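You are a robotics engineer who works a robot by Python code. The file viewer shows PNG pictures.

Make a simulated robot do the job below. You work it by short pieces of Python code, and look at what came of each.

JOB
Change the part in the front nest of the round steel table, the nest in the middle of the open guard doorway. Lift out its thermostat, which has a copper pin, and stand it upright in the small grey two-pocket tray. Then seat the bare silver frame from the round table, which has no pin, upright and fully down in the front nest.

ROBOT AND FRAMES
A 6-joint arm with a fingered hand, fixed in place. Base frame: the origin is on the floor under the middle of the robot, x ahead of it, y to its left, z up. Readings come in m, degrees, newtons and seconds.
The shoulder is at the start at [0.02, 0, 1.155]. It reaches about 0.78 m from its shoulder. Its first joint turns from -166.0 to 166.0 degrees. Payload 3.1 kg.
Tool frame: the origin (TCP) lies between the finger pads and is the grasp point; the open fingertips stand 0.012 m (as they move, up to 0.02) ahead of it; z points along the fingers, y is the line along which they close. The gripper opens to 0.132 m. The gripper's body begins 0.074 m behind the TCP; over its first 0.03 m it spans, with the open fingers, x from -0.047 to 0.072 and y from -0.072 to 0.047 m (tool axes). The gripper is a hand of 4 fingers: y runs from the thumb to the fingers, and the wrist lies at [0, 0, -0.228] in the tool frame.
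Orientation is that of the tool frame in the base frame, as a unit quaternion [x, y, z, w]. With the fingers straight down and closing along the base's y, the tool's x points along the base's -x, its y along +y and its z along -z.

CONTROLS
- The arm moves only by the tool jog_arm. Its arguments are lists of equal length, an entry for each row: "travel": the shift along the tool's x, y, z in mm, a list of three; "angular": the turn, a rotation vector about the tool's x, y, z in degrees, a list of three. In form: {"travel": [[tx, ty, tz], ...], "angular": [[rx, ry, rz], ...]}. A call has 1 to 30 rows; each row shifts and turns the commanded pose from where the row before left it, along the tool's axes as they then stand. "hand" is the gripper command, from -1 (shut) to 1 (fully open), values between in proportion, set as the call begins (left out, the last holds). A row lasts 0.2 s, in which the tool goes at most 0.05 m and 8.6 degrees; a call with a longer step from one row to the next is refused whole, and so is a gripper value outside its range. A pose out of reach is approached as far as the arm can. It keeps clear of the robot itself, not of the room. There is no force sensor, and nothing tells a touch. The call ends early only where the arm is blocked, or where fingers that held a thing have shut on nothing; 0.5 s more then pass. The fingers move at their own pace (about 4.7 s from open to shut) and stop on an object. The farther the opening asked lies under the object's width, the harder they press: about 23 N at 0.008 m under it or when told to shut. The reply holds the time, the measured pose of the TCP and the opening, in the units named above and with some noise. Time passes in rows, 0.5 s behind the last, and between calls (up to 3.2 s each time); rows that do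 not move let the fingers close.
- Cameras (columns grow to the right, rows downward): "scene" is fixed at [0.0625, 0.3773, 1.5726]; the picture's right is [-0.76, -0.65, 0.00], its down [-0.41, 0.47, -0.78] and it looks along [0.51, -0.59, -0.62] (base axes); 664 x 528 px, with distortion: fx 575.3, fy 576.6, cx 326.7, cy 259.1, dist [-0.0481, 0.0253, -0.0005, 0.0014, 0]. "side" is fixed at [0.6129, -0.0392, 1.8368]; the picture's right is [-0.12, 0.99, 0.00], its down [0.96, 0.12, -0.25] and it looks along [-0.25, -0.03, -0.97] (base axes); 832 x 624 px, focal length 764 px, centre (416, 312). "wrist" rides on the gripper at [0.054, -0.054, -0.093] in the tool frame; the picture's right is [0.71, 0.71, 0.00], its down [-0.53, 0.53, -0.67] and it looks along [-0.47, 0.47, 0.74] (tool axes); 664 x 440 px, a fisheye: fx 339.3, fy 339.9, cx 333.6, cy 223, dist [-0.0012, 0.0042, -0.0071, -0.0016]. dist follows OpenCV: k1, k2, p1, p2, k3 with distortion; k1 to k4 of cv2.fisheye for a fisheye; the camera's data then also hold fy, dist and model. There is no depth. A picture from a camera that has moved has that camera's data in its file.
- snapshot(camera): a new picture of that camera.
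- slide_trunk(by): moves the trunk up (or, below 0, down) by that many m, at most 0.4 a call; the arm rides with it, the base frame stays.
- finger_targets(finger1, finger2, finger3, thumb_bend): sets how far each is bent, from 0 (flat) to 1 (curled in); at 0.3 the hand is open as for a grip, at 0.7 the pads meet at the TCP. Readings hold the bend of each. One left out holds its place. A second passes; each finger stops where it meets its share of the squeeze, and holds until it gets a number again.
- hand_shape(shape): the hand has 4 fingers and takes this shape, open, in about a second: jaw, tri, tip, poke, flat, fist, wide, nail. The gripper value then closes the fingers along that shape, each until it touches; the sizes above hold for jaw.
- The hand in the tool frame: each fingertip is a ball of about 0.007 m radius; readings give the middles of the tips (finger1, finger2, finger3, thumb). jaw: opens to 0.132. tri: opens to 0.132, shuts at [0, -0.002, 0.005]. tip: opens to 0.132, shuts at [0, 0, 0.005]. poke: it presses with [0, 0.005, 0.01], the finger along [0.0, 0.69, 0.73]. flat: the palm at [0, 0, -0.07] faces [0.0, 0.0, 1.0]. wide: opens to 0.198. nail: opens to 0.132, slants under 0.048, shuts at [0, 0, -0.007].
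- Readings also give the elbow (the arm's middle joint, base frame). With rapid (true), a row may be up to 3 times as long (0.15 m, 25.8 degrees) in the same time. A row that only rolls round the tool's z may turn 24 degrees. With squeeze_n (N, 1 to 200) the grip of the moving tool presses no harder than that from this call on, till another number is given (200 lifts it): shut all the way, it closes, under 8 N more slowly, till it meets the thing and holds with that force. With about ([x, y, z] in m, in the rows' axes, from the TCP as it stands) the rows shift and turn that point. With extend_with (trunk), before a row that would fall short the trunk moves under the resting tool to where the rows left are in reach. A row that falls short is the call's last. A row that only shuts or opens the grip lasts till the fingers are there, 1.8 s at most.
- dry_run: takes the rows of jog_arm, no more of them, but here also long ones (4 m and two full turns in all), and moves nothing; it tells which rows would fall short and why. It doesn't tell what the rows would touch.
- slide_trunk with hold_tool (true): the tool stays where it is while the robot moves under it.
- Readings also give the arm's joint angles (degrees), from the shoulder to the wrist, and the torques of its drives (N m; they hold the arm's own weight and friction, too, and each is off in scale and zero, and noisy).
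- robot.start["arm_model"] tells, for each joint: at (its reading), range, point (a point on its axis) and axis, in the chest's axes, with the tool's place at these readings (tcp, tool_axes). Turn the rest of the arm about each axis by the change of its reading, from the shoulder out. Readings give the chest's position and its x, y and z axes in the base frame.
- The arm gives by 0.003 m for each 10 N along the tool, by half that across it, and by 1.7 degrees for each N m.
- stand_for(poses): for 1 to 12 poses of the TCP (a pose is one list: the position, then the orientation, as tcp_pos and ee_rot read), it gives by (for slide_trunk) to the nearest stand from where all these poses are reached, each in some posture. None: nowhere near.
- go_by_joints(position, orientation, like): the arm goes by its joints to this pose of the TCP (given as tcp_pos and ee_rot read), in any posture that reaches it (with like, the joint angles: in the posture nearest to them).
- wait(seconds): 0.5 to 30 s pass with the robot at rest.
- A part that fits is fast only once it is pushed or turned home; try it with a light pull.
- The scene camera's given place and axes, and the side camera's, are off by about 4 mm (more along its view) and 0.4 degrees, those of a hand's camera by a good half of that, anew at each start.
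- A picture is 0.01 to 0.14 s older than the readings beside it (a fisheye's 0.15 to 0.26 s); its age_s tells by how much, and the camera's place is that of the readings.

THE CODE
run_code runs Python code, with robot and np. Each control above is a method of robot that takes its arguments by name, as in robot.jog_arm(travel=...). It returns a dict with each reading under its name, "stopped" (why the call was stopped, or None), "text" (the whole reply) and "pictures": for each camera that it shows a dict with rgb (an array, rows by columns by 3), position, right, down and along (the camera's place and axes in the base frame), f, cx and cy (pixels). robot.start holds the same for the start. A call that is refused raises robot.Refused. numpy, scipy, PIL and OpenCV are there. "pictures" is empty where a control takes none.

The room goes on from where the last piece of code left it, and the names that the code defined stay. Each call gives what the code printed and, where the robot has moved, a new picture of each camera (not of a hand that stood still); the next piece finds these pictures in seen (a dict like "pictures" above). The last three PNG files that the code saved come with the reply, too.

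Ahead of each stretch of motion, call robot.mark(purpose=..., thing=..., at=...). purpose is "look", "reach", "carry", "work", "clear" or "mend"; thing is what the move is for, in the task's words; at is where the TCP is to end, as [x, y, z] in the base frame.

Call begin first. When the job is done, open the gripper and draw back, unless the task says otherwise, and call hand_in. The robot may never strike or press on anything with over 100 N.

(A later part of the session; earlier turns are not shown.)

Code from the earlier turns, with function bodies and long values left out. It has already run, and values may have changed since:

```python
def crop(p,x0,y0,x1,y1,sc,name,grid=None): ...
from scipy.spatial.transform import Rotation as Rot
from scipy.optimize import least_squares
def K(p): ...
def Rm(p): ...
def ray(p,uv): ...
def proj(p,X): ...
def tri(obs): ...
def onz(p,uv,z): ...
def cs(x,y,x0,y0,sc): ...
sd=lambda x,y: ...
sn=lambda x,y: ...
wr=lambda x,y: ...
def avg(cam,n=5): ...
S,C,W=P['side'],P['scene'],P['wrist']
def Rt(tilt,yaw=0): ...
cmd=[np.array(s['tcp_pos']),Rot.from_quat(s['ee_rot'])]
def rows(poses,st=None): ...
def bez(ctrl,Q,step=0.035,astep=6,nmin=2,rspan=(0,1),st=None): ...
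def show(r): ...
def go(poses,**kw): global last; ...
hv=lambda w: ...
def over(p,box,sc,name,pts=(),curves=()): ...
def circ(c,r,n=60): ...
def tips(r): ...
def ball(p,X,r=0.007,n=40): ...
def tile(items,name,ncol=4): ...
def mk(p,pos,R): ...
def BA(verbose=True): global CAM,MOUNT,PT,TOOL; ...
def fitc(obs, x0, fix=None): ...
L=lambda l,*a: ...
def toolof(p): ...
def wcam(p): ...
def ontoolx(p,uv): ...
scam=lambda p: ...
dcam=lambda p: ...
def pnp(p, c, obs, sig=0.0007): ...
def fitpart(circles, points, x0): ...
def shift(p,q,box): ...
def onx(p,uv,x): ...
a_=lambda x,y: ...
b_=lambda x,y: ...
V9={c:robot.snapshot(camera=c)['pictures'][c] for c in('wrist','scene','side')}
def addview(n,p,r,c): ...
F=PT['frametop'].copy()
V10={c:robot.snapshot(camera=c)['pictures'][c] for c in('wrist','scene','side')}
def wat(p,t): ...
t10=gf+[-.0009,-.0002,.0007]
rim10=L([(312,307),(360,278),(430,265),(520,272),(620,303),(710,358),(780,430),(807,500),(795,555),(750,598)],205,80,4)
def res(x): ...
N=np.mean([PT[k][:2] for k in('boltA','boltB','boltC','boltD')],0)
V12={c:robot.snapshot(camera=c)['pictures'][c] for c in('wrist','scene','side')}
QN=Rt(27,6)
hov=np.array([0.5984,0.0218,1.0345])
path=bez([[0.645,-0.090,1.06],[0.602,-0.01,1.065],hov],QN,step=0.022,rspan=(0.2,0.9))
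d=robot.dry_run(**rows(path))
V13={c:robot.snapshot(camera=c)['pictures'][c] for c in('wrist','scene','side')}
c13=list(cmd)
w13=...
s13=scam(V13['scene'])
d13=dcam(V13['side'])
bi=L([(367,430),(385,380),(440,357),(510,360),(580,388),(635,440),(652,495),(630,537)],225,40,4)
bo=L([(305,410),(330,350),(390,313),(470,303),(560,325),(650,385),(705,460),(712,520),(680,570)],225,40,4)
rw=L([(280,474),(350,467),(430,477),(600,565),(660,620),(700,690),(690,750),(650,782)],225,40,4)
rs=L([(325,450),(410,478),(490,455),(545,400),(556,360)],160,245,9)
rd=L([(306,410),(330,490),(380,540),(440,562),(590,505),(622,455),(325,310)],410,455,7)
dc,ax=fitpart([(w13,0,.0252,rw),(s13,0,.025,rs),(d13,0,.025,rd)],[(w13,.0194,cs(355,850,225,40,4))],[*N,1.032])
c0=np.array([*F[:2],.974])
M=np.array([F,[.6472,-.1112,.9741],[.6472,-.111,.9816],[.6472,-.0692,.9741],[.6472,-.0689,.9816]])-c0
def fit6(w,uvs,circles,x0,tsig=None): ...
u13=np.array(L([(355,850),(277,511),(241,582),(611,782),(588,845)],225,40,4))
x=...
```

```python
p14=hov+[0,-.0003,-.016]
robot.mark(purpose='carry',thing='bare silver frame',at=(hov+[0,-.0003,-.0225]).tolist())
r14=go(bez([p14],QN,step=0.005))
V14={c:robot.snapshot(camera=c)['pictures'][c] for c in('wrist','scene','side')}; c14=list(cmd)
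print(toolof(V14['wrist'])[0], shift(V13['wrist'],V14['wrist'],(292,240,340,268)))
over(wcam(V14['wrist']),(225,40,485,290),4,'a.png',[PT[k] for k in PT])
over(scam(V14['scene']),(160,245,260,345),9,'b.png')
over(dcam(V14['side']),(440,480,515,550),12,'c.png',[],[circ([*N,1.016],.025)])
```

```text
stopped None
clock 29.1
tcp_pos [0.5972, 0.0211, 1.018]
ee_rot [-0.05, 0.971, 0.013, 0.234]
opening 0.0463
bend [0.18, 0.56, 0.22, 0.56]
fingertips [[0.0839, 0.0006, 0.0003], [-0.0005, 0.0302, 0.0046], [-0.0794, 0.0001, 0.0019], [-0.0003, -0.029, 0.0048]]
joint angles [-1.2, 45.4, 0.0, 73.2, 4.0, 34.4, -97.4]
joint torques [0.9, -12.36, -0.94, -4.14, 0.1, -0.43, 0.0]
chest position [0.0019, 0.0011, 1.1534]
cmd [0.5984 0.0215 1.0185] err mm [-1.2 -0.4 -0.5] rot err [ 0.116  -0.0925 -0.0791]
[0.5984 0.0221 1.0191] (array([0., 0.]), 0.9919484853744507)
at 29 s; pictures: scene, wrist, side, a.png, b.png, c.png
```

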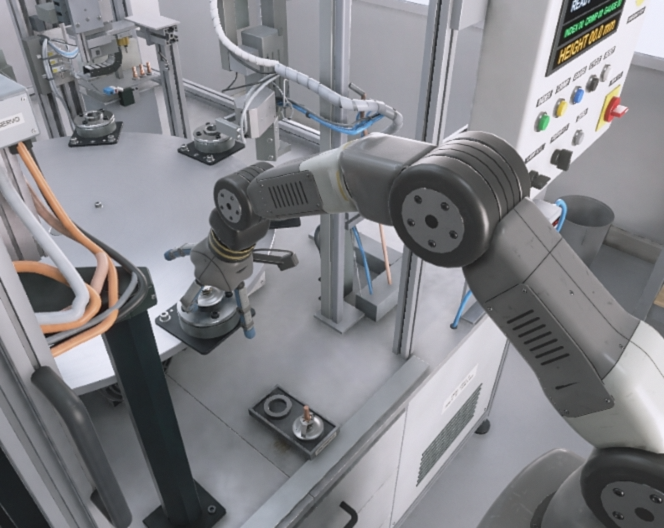

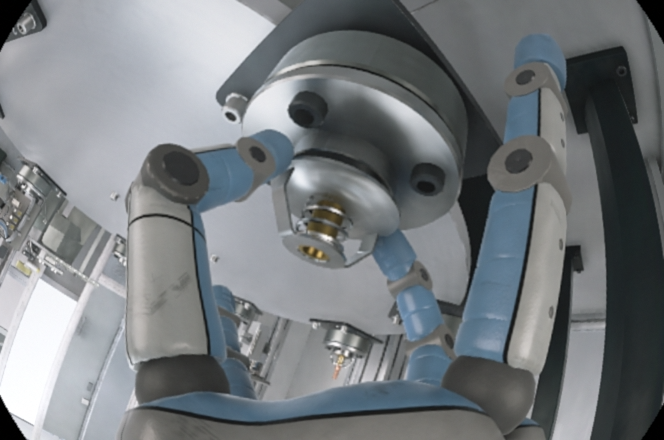

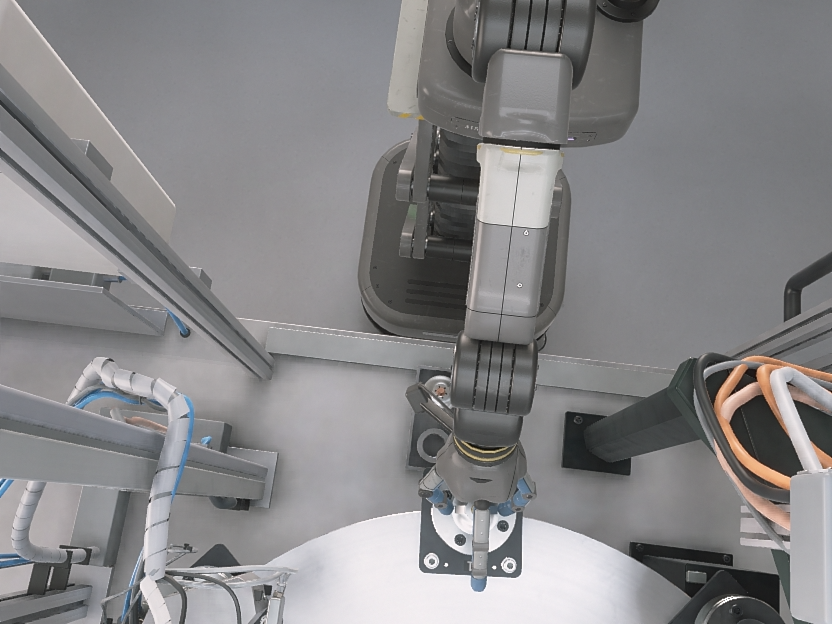

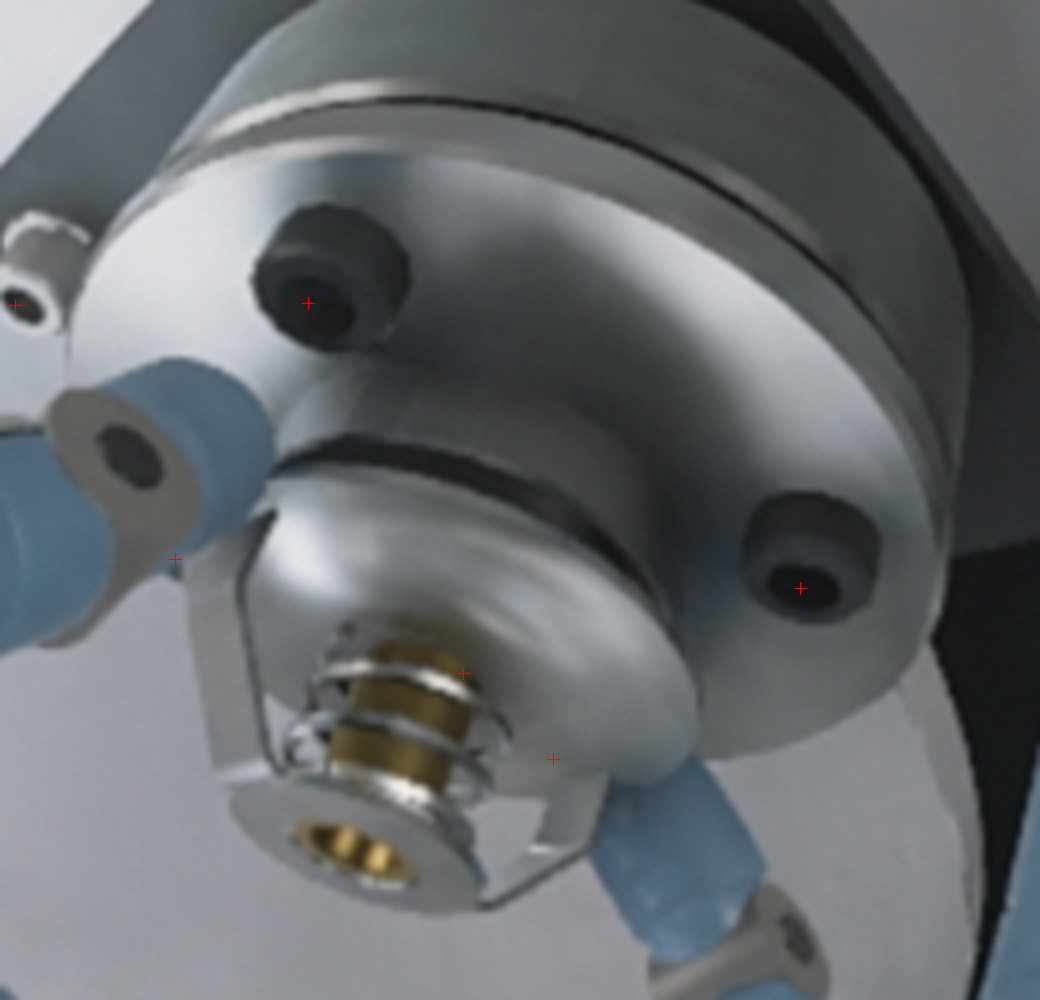

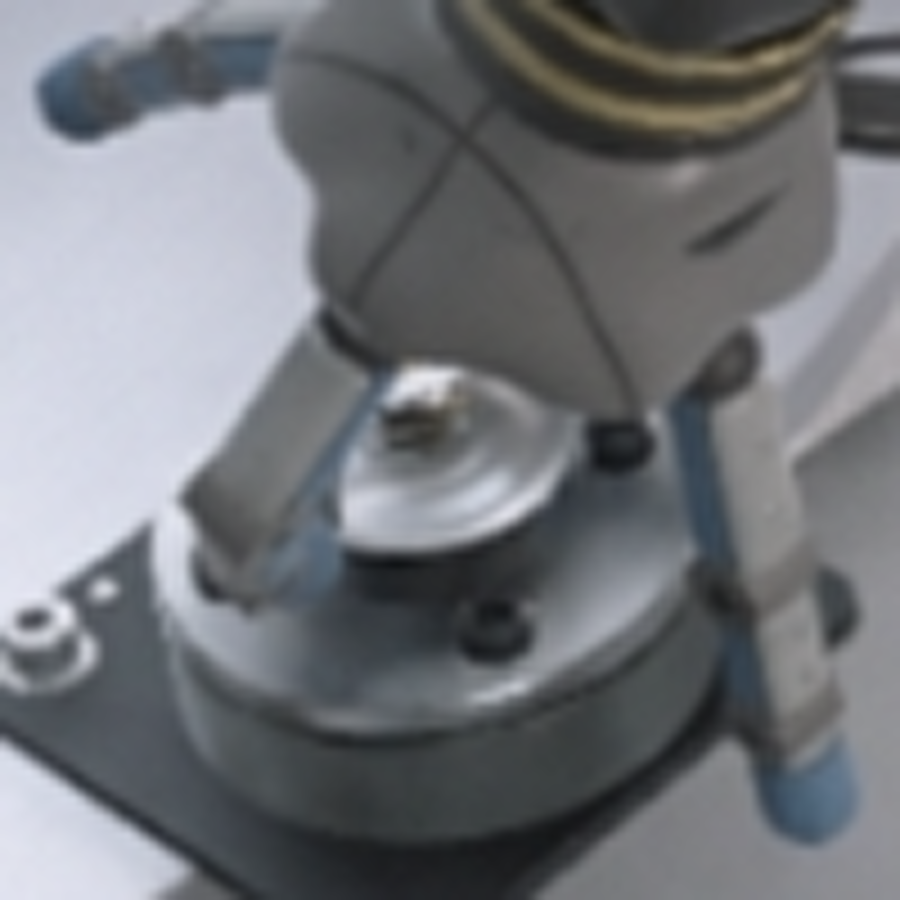

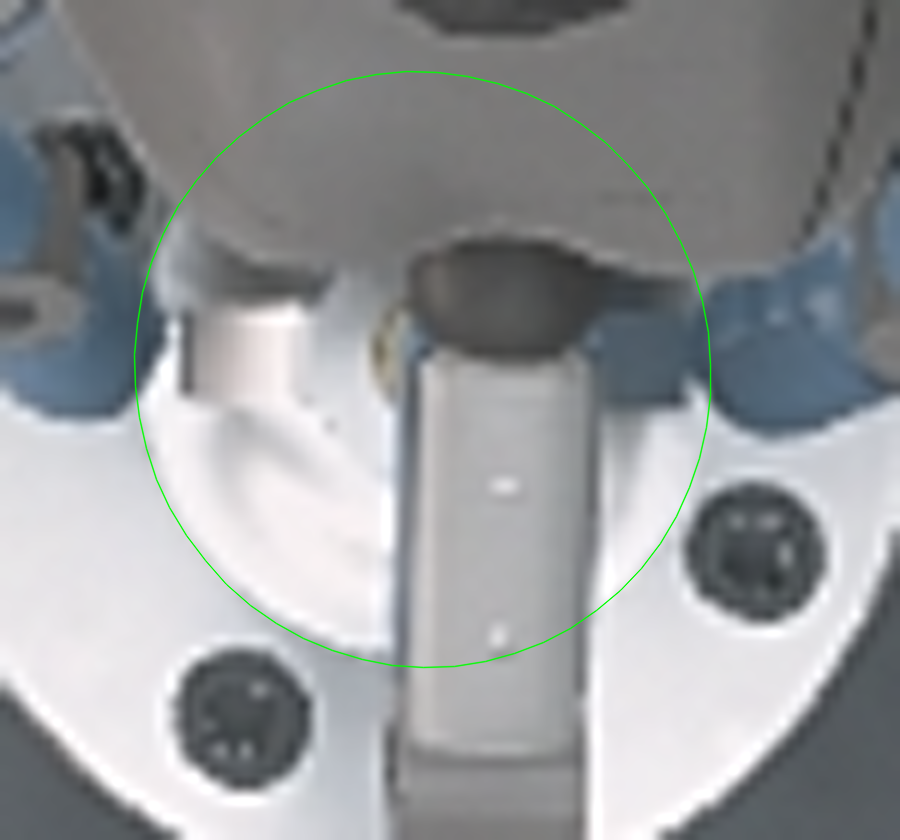

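```python
w14,t14,R14=pnp(V14['wrist'],c14,{k:cs(*v,225,40,4) for k,v in dict(boltA=(314,307),boltB=(803,588),sbolt2=(22,305)).items()},sig=.001)
p15=p14+[.0006,0,-.0072]
r15=go(bez([p15],QN,step=0.003))
V15={c:robot.snapshot(camera=c)['pictures'][c] for c in('wrist','scene','side')}; c15=list(cmd)
print(toolof(V15['wrist'])[0], shift(V14['wrist'],V15['wrist'],(292,240,340,268)))
over(wcam(V15['wrist']),(205,40,465,290),4,'a.png',[PT[k] for k in PT])
over(scam(V15['scene']),(160,245,260,345),9,'b.png',[],[circ([*N,1.0102],.025)])
over(CAM['scene'],(160,245,260,345),9,'c.png',[],[circ([*N,1.0102],.025)])
```

```text
pnp tool-cmd mm [-0.3031 -0.1049  1.2374] res [-0.3 -0.3  1.   0.1 -0.5 -0.2  0.3 -0.7 -0.   0.4 -0.6  0.6]
stopped None
clock 30.2
tcp_pos [0.5991, 0.0211, 1.0142]
ee_rot [-0.05, 0.971, 0.013, 0.234]
opening 0.0464
bend [0.18, 0.56, 0.22, 0.56]
fingertips [[0.0839, 0.0006, 0.0003], [-0.0005, 0.0302, 0.0046], [-0.0794, 0.0001, 0.0019], [-0.0003, -0.029, 0.0048]]
joint angles [-1.2, 46.1, 0.0, 73.2, 4.1, 33.6, -97.5]
joint torques [1.01, -10.92, -1.09, -3.6, 0.09, -0.2, -0.06]
chest position [0.0014, 0.001, 1.1534]
cmd [0.599  0.0215 1.0113] err mm [ 0.1 -0.4  2.9] rot err [ 0.116  -0.0925 -0.0791]
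[0.5989 0.0222 1.014 ] (array([0. , 1.6]), 0.9030085206031799)
at 30 s; pictures: scene, wrist, side, a.png, b.png, c.png
```

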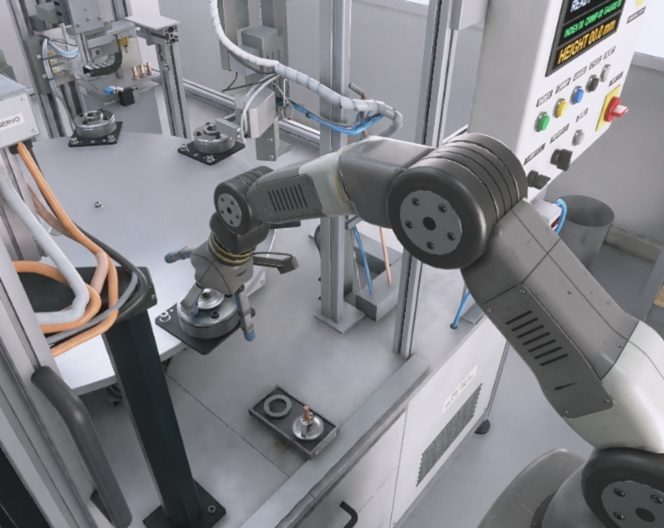

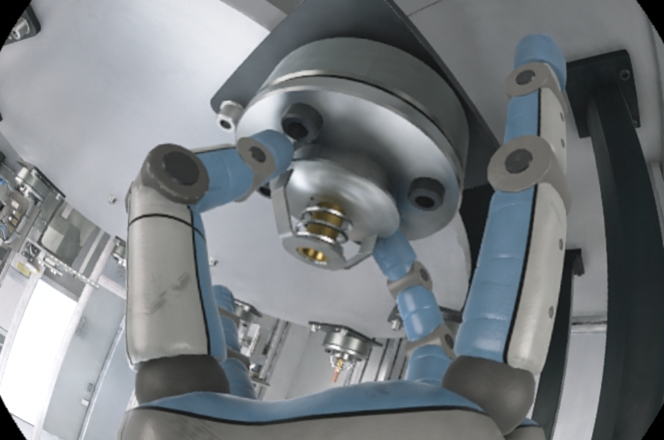

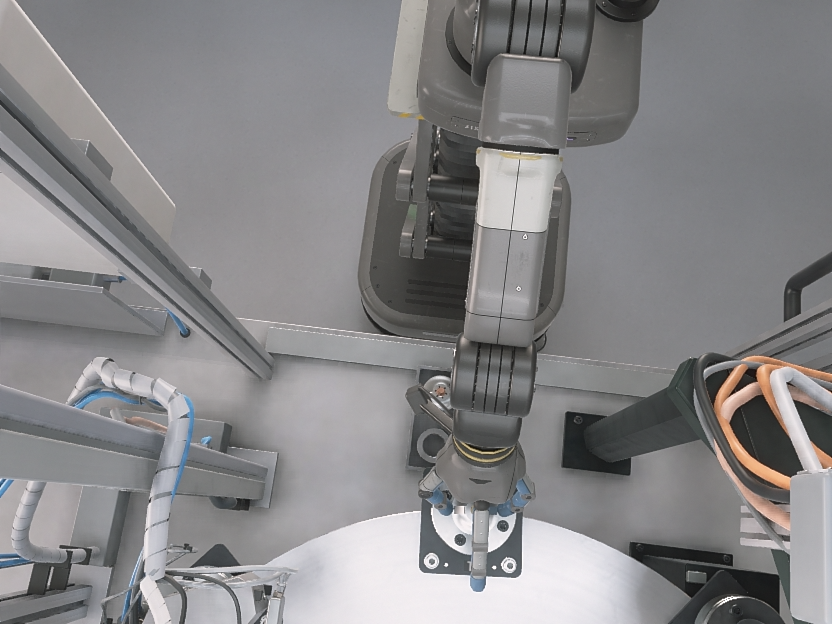

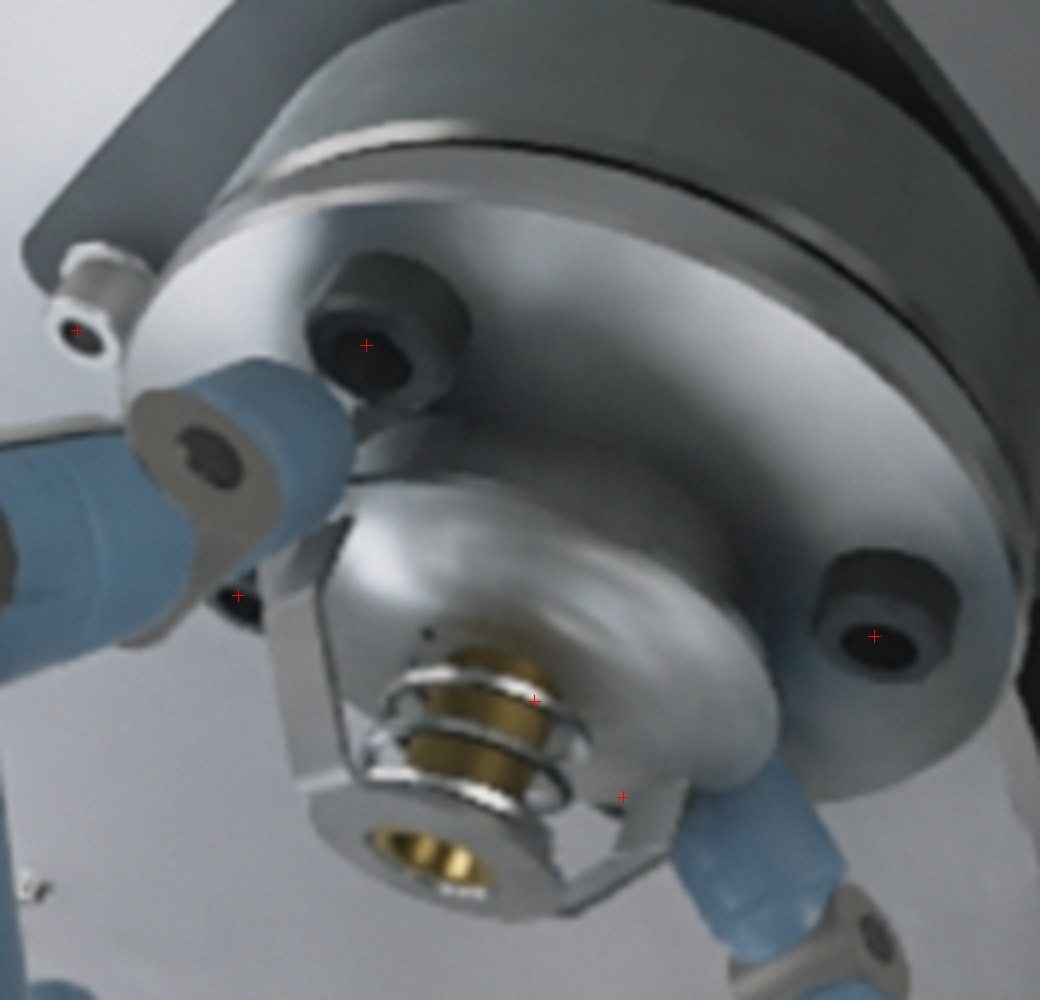

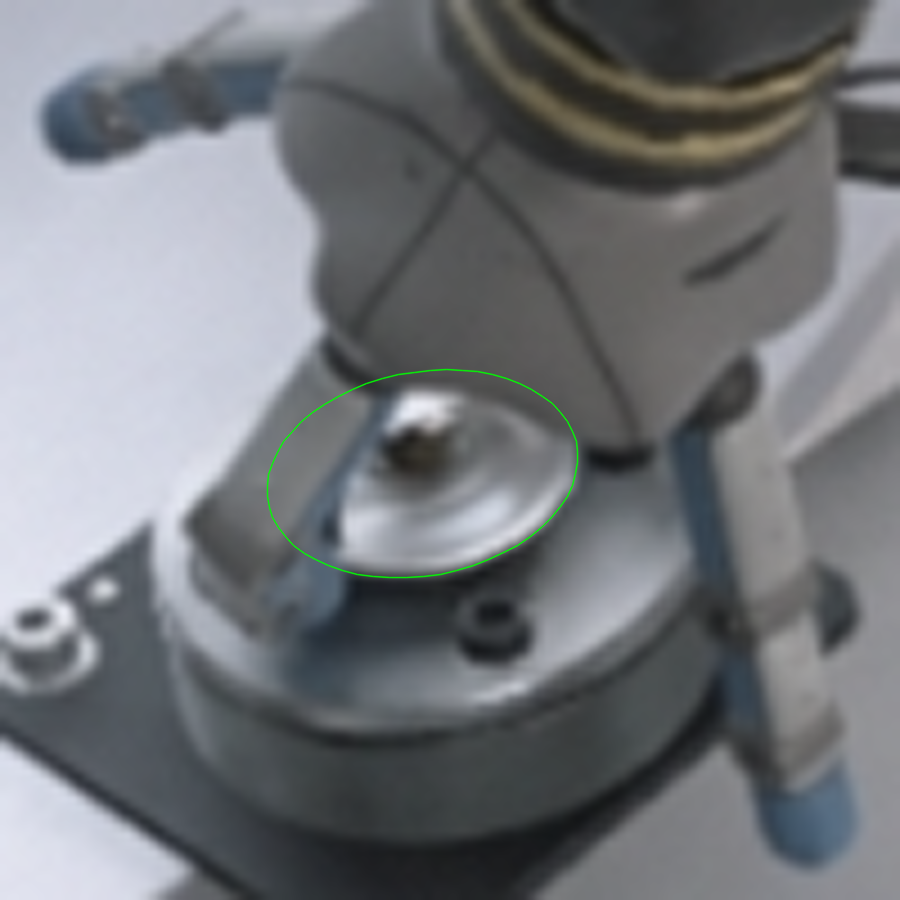

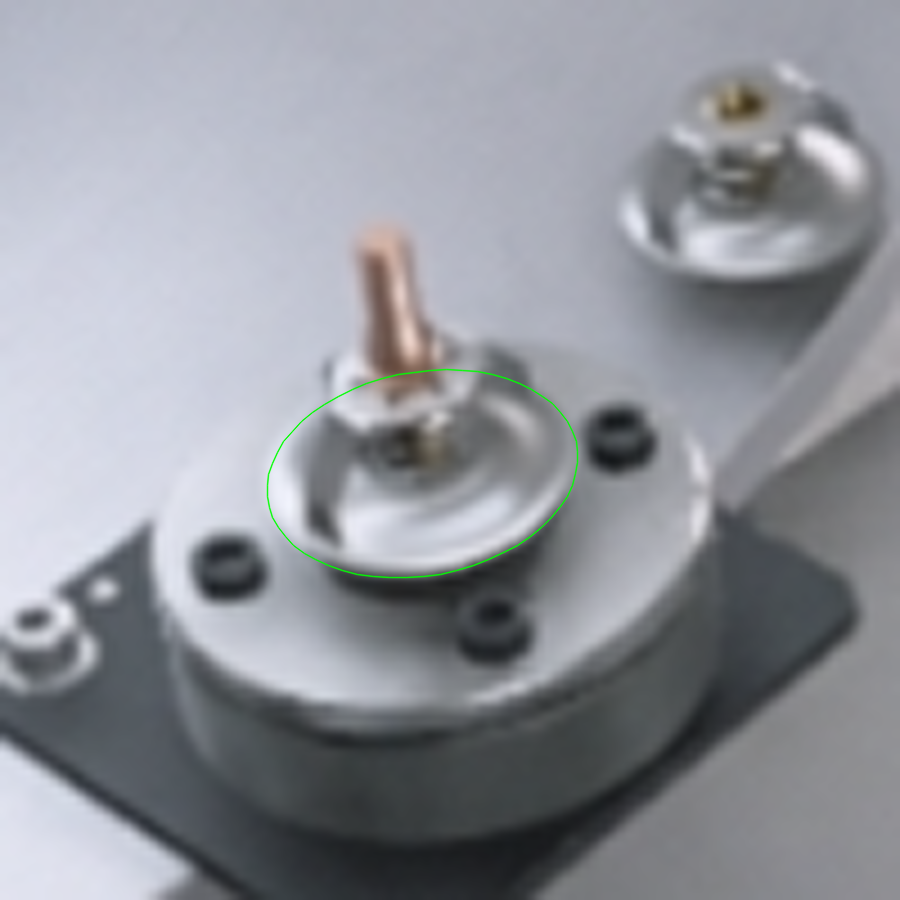

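```python
p16=p15+[0,0,.0015]
robot.mark(purpose='clear',thing='bare silver frame in the front nest',at=[0.42,0.0,1.16])
r16=go([(p16,QN),(p16,QN)],hand=hv(0.068))
V16={c:robot.snapshot(camera=c)['pictures'][c] for c in('wrist','scene','side')}; c16=list(cmd)
print(toolof(V16['wrist'])[0], shift(V15['wrist'],V16['wrist'],(292,240,340,268)),shift(V15['wrist'],V16['wrist'],(405,175,447,213)))
over(wcam(V16['wrist']),(205,40,465,290),4,'a.png')
```

```text
stopped None
clock 31.1
tcp_pos [0.5987, 0.0225, 1.0129]
ee_rot [-0.05, 0.971, 0.013, 0.234]
opening 0.0656
bend [0.16, 0.5, 0.17, 0.5]
fingertips [[0.0867, 0.0004, -0.0017], [-0.0004, 0.0383, 0.0057], [-0.0859, 0.0003, -0.0006], [0.0, -0.0399, 0.0059]]
joint angles [-1.2, 46.2, 0.0, 73.2, 4.1, 33.7, -97.5]
joint torques [1.12, -12.63, -0.96, -3.56, 0.12, -0.37, -0.07]
chest position [0.0018, 0.001, 1.1534]
cmd [0.599  0.0215 1.0128] err mm [-0.3  1.   0.1] rot err [ 0.116  -0.0925 -0.0791]
[0.5992 0.0223 1.0134] (array([-0.4,  2.4]), 0.9302886128425598) (array([0.2, 1.8]), 0.9889453053474426)
at 31 s; pictures: scene, wrist, side, a.png
```

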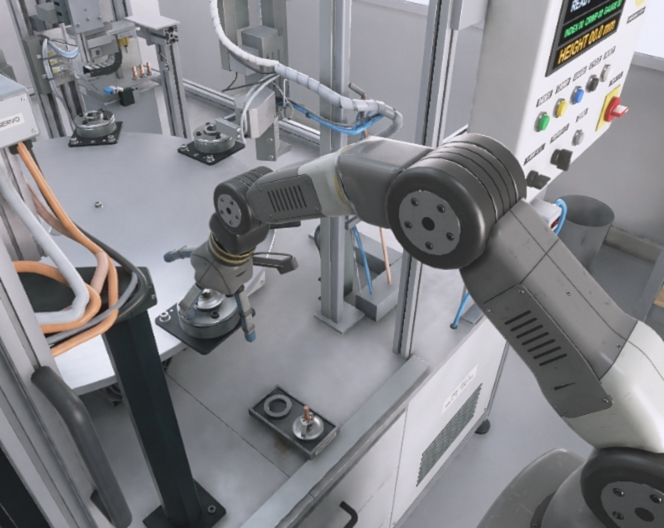

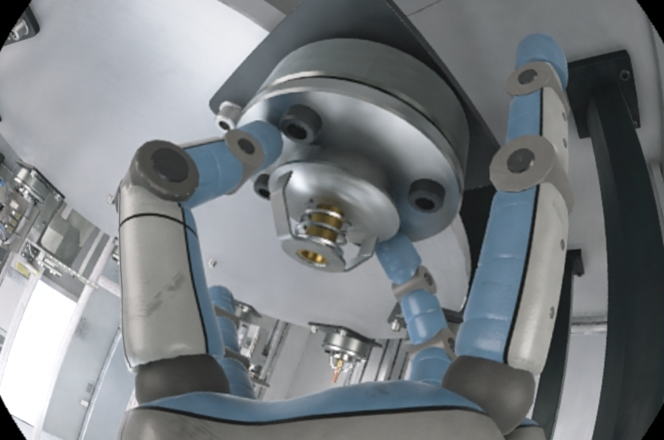

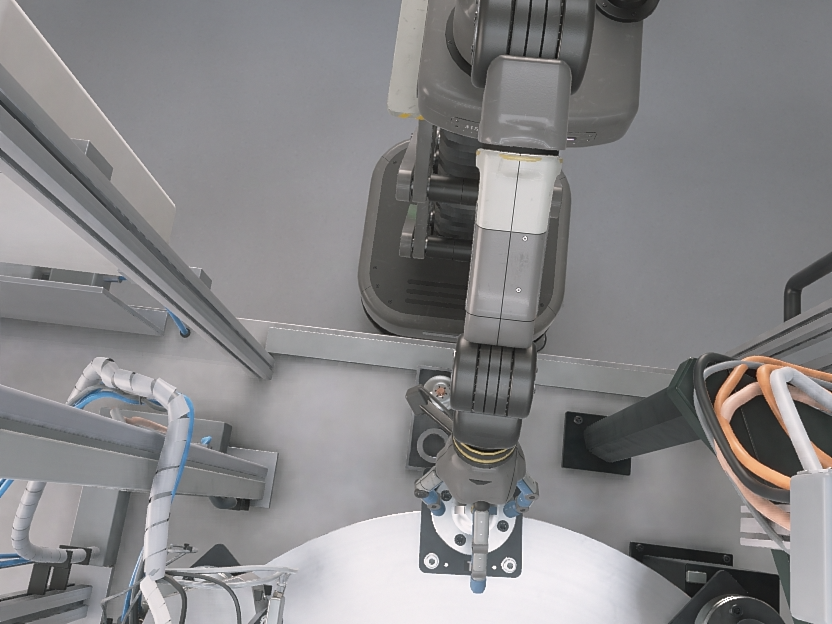

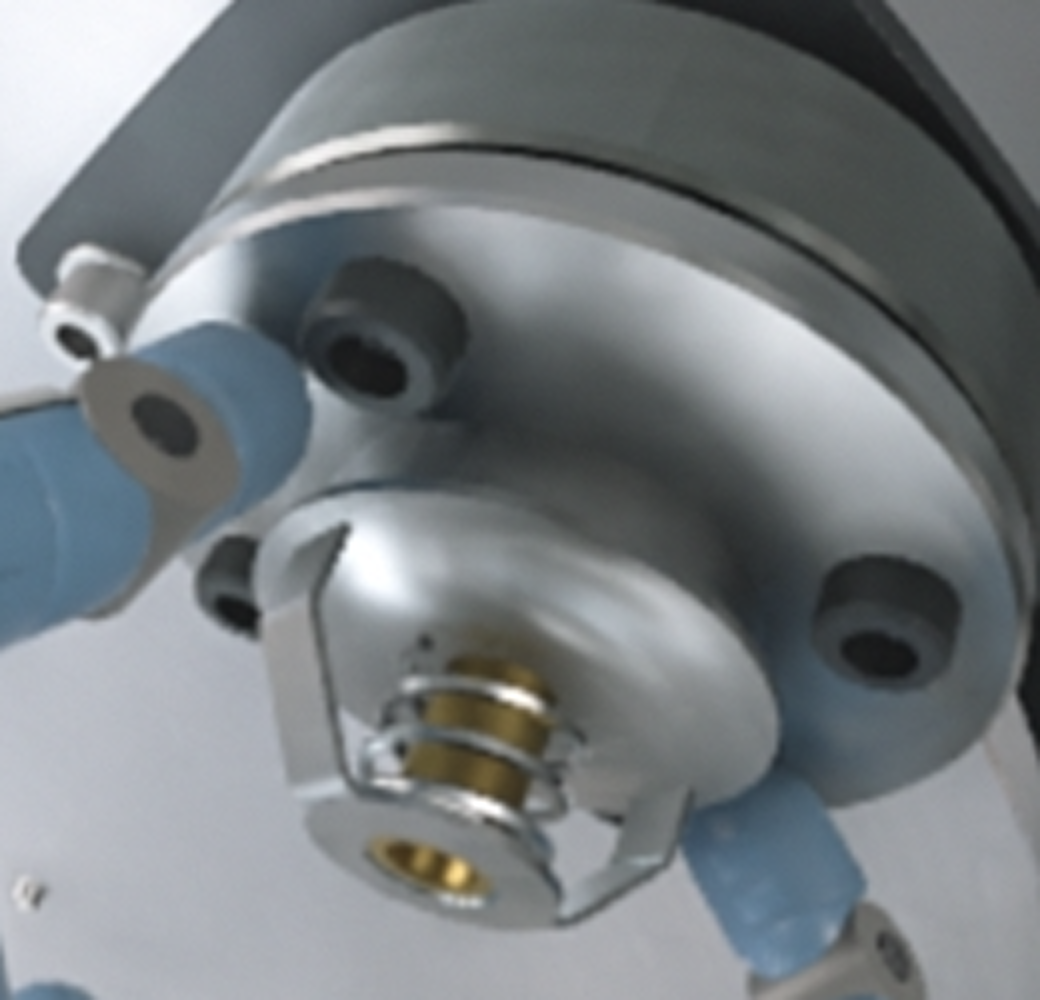

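```python
end=[0.42,0.0,1.16]
path=bez([[0.595,0.0215,1.10],[0.52,0.01,1.15],end],QN,step=0.04)
d=robot.dry_run(**rows(path)); print(len(path),d['text'])
if 'every row is in reach' in d['text']:
    robot.mark(purpose='clear',thing='bare silver frame in the front nest',at=end)
    r17=go(path,hand=1,squeeze_n=200)
V17={c:robot.snapshot(camera=c)['pictures'][c] for c in('wrist','scene','side')}
over(scam(V17['scene']),(160,245,260,345),9,'a.png',[[*N,1.0102+.0194]],[circ([*N,1.0102],.025)])
over(dcam(V17['side']),(440,480,515,550),12,'b.png',[[*N,1.0102+.0194]],[circ([*N,1.0102],.025)])
dc,ax=fitpart([(CAM['side'],0,.025,L([(430,185),(208,400),(648,410),(425,624)],405,360,12)),(CAM['scene'],0,.025,L([(473,480),(520,560),(605,585),(700,555),(755,465)],240,375,9))],[(CAM['side'],.048,cs(440,362,405,360,12)),(CAM['scene'],.048,cs(595,293,240,375,9))],[.451,-.025,.785])
over(scam(V17['scene']),(240,375,350,470),9,'c.png',[dc+[0,0,.048]],[circ(dc,.025)])
```

```text
10 every row is in reach
fingertips at the last pose, as now bent (base frame): [[0.341, -0.008, 1.122], [0.417, 0.039, 1.156], [0.495, 0.008, 1.2], [0.425, -0.039, 1.156]]
stopped None
clock 33.9
tcp_pos [0.4179, 0.0005, 1.1608]
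ee_rot [-0.05, 0.971, 0.013, 0.234]
opening 0.1316
bend [0.06, 0.3, 0.06, 0.3]
fingertips [[0.0964, 0.0, -0.0091], [0.0005, 0.0731, 0.0046], [-0.0957, 0.0001, -0.0094], [-0.0003, -0.0733, 0.0049]]
joint angles [2.3, -0.8, 0.0, 111.7, 5.7, 42.2, -101.4]
joint torques [1.01, -5.51, -1.05, -4.36, 0.09, -0.29, -0.04]
chest position [0.001, -0.0004, 1.1536]
cmd [0.42 0.   1.16] err mm [-2.1  0.5  0.8] rot err [ 0.116  -0.0925 -0.0791]
dish [ 0.4518 -0.024   0.7873] tilt [-0.1006  3.1312] rms 0.17456489930413216
at 34 s; pictures: scene, wrist, side, a.png, b.png, c.png
```

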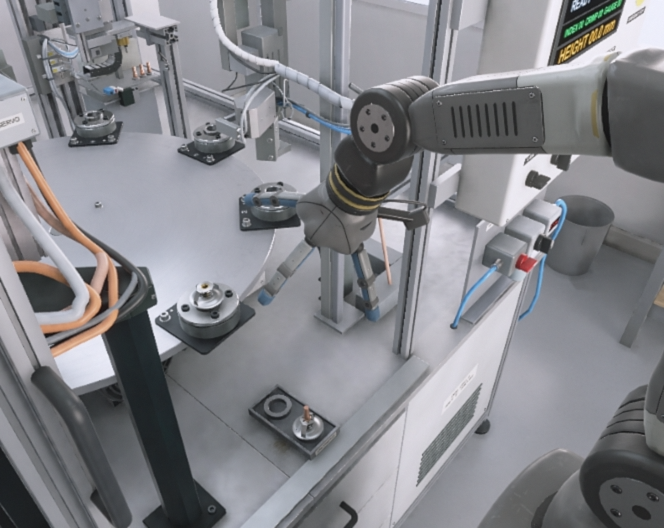

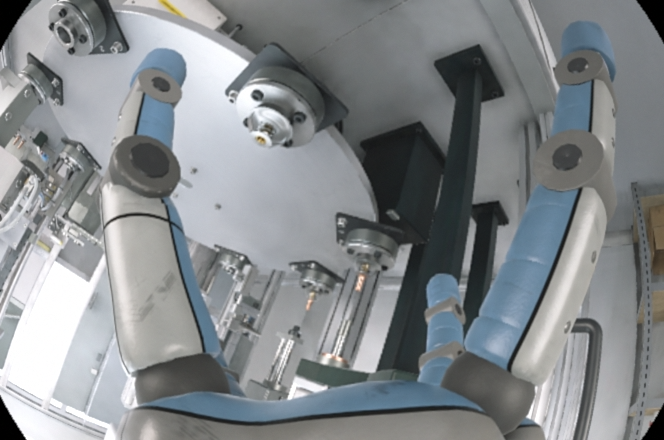

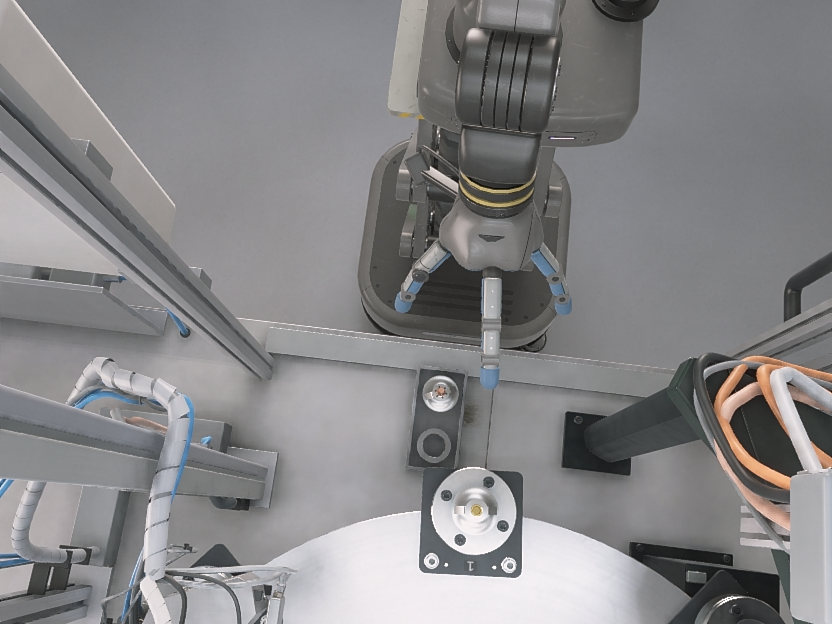

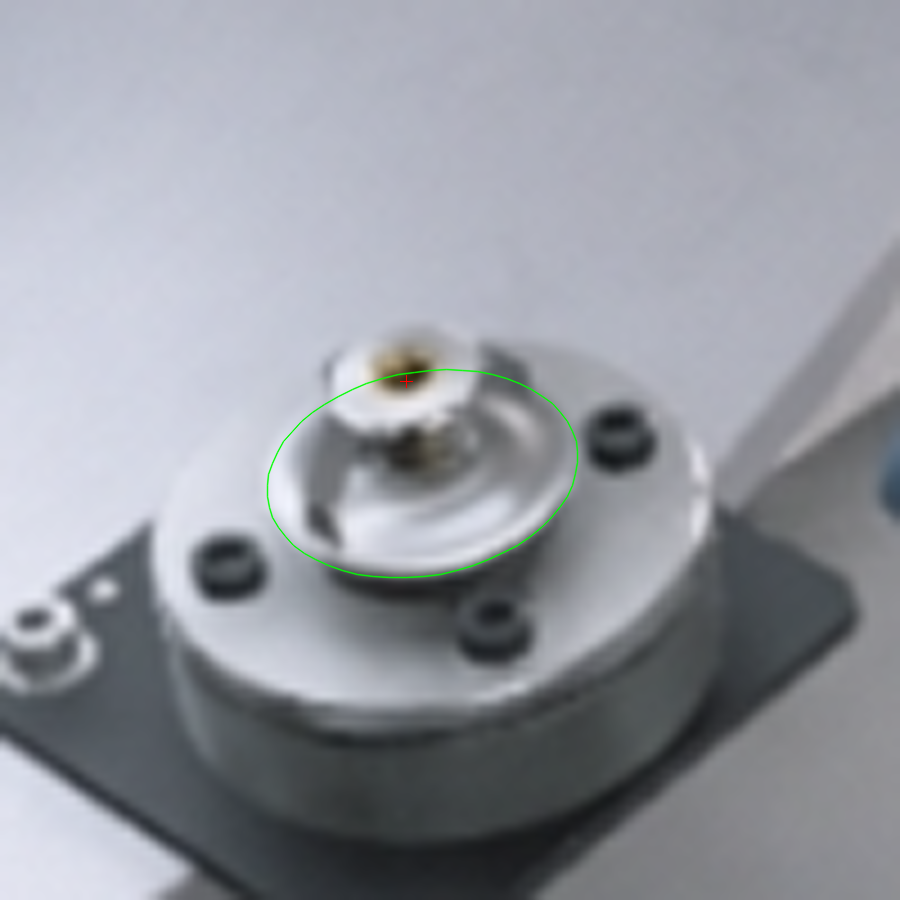

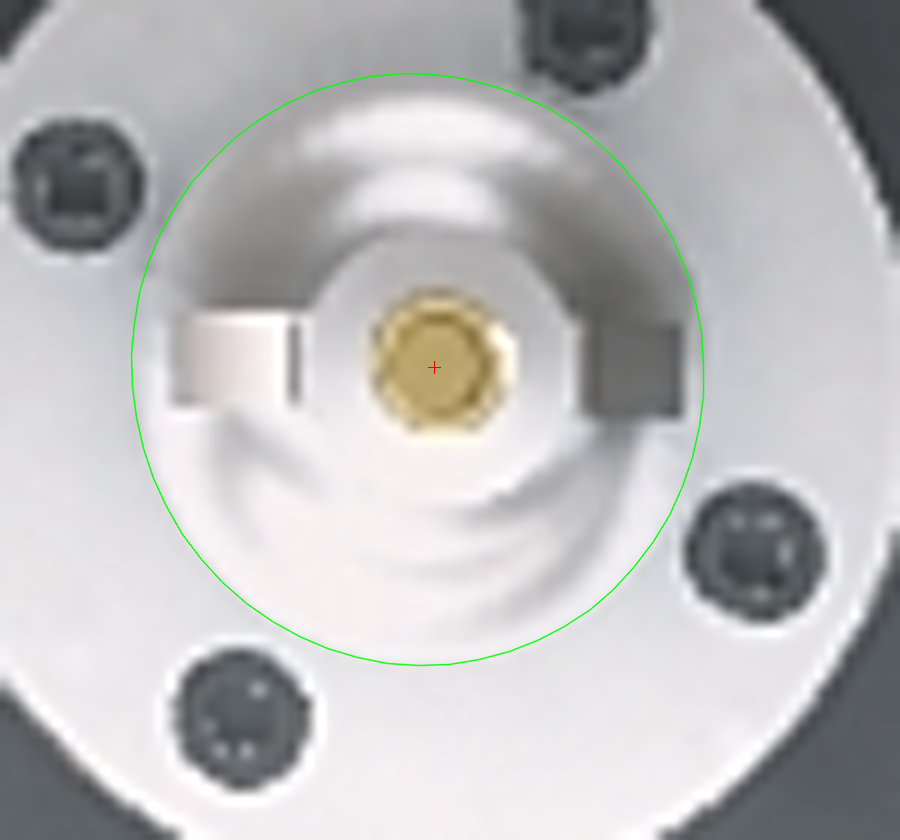

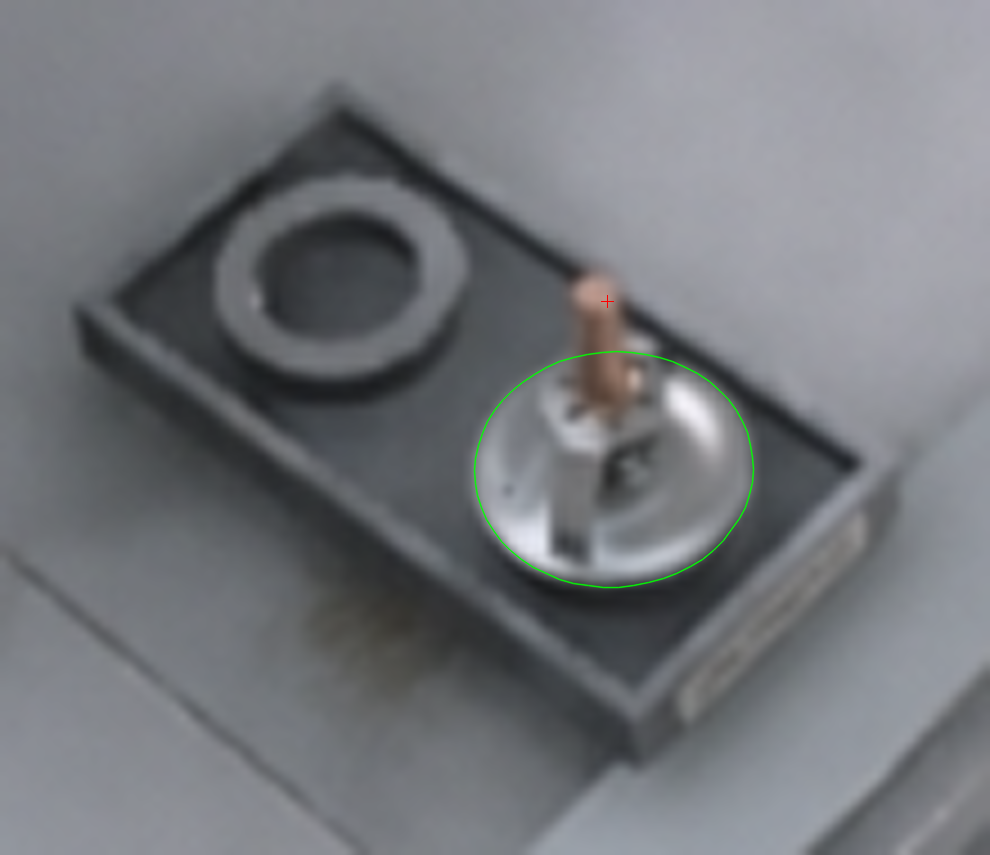

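```python
d_=PT['ring2']-PT['ring1']; print('tray slope at start',np.degrees(np.arctan2(-d_[2],d_[0])))
print('tray shift px',shift(S,V17['side'],(404,422,462,466)),shift(C,V17['scene'],(245,382,292,425)))
print('nest shift px',shift(S,V17['side'],(418,548,524,580)),'dish vs start',shift(C,V17['scene'],(192,298,224,310)))
print('frame top',tri([(CAM['side'],cs(437,361,440,480,12)),(CAM['scene'],cs(403,373,160,245,9))]),N)
```

```text
tray slope at start 3.203337748266177
tray shift px (array([0., 0.]), 0.992001473903656) (array([0., 0.]), 0.9945389032363892)
nest shift px (array([0., 0.]), 0.9996153116226196) dish vs start (array([0. , 0.2]), 0.9953030943870544)
frame top (array([0.6029, 0.0223, 1.0316]), [np.float64(0.3), np.float64(0.3)]) [0.6032 0.0221]
at 34 s; pictures: none, as the robot has not moved
```

Request:
hand_in()

```text
Handed in.
```

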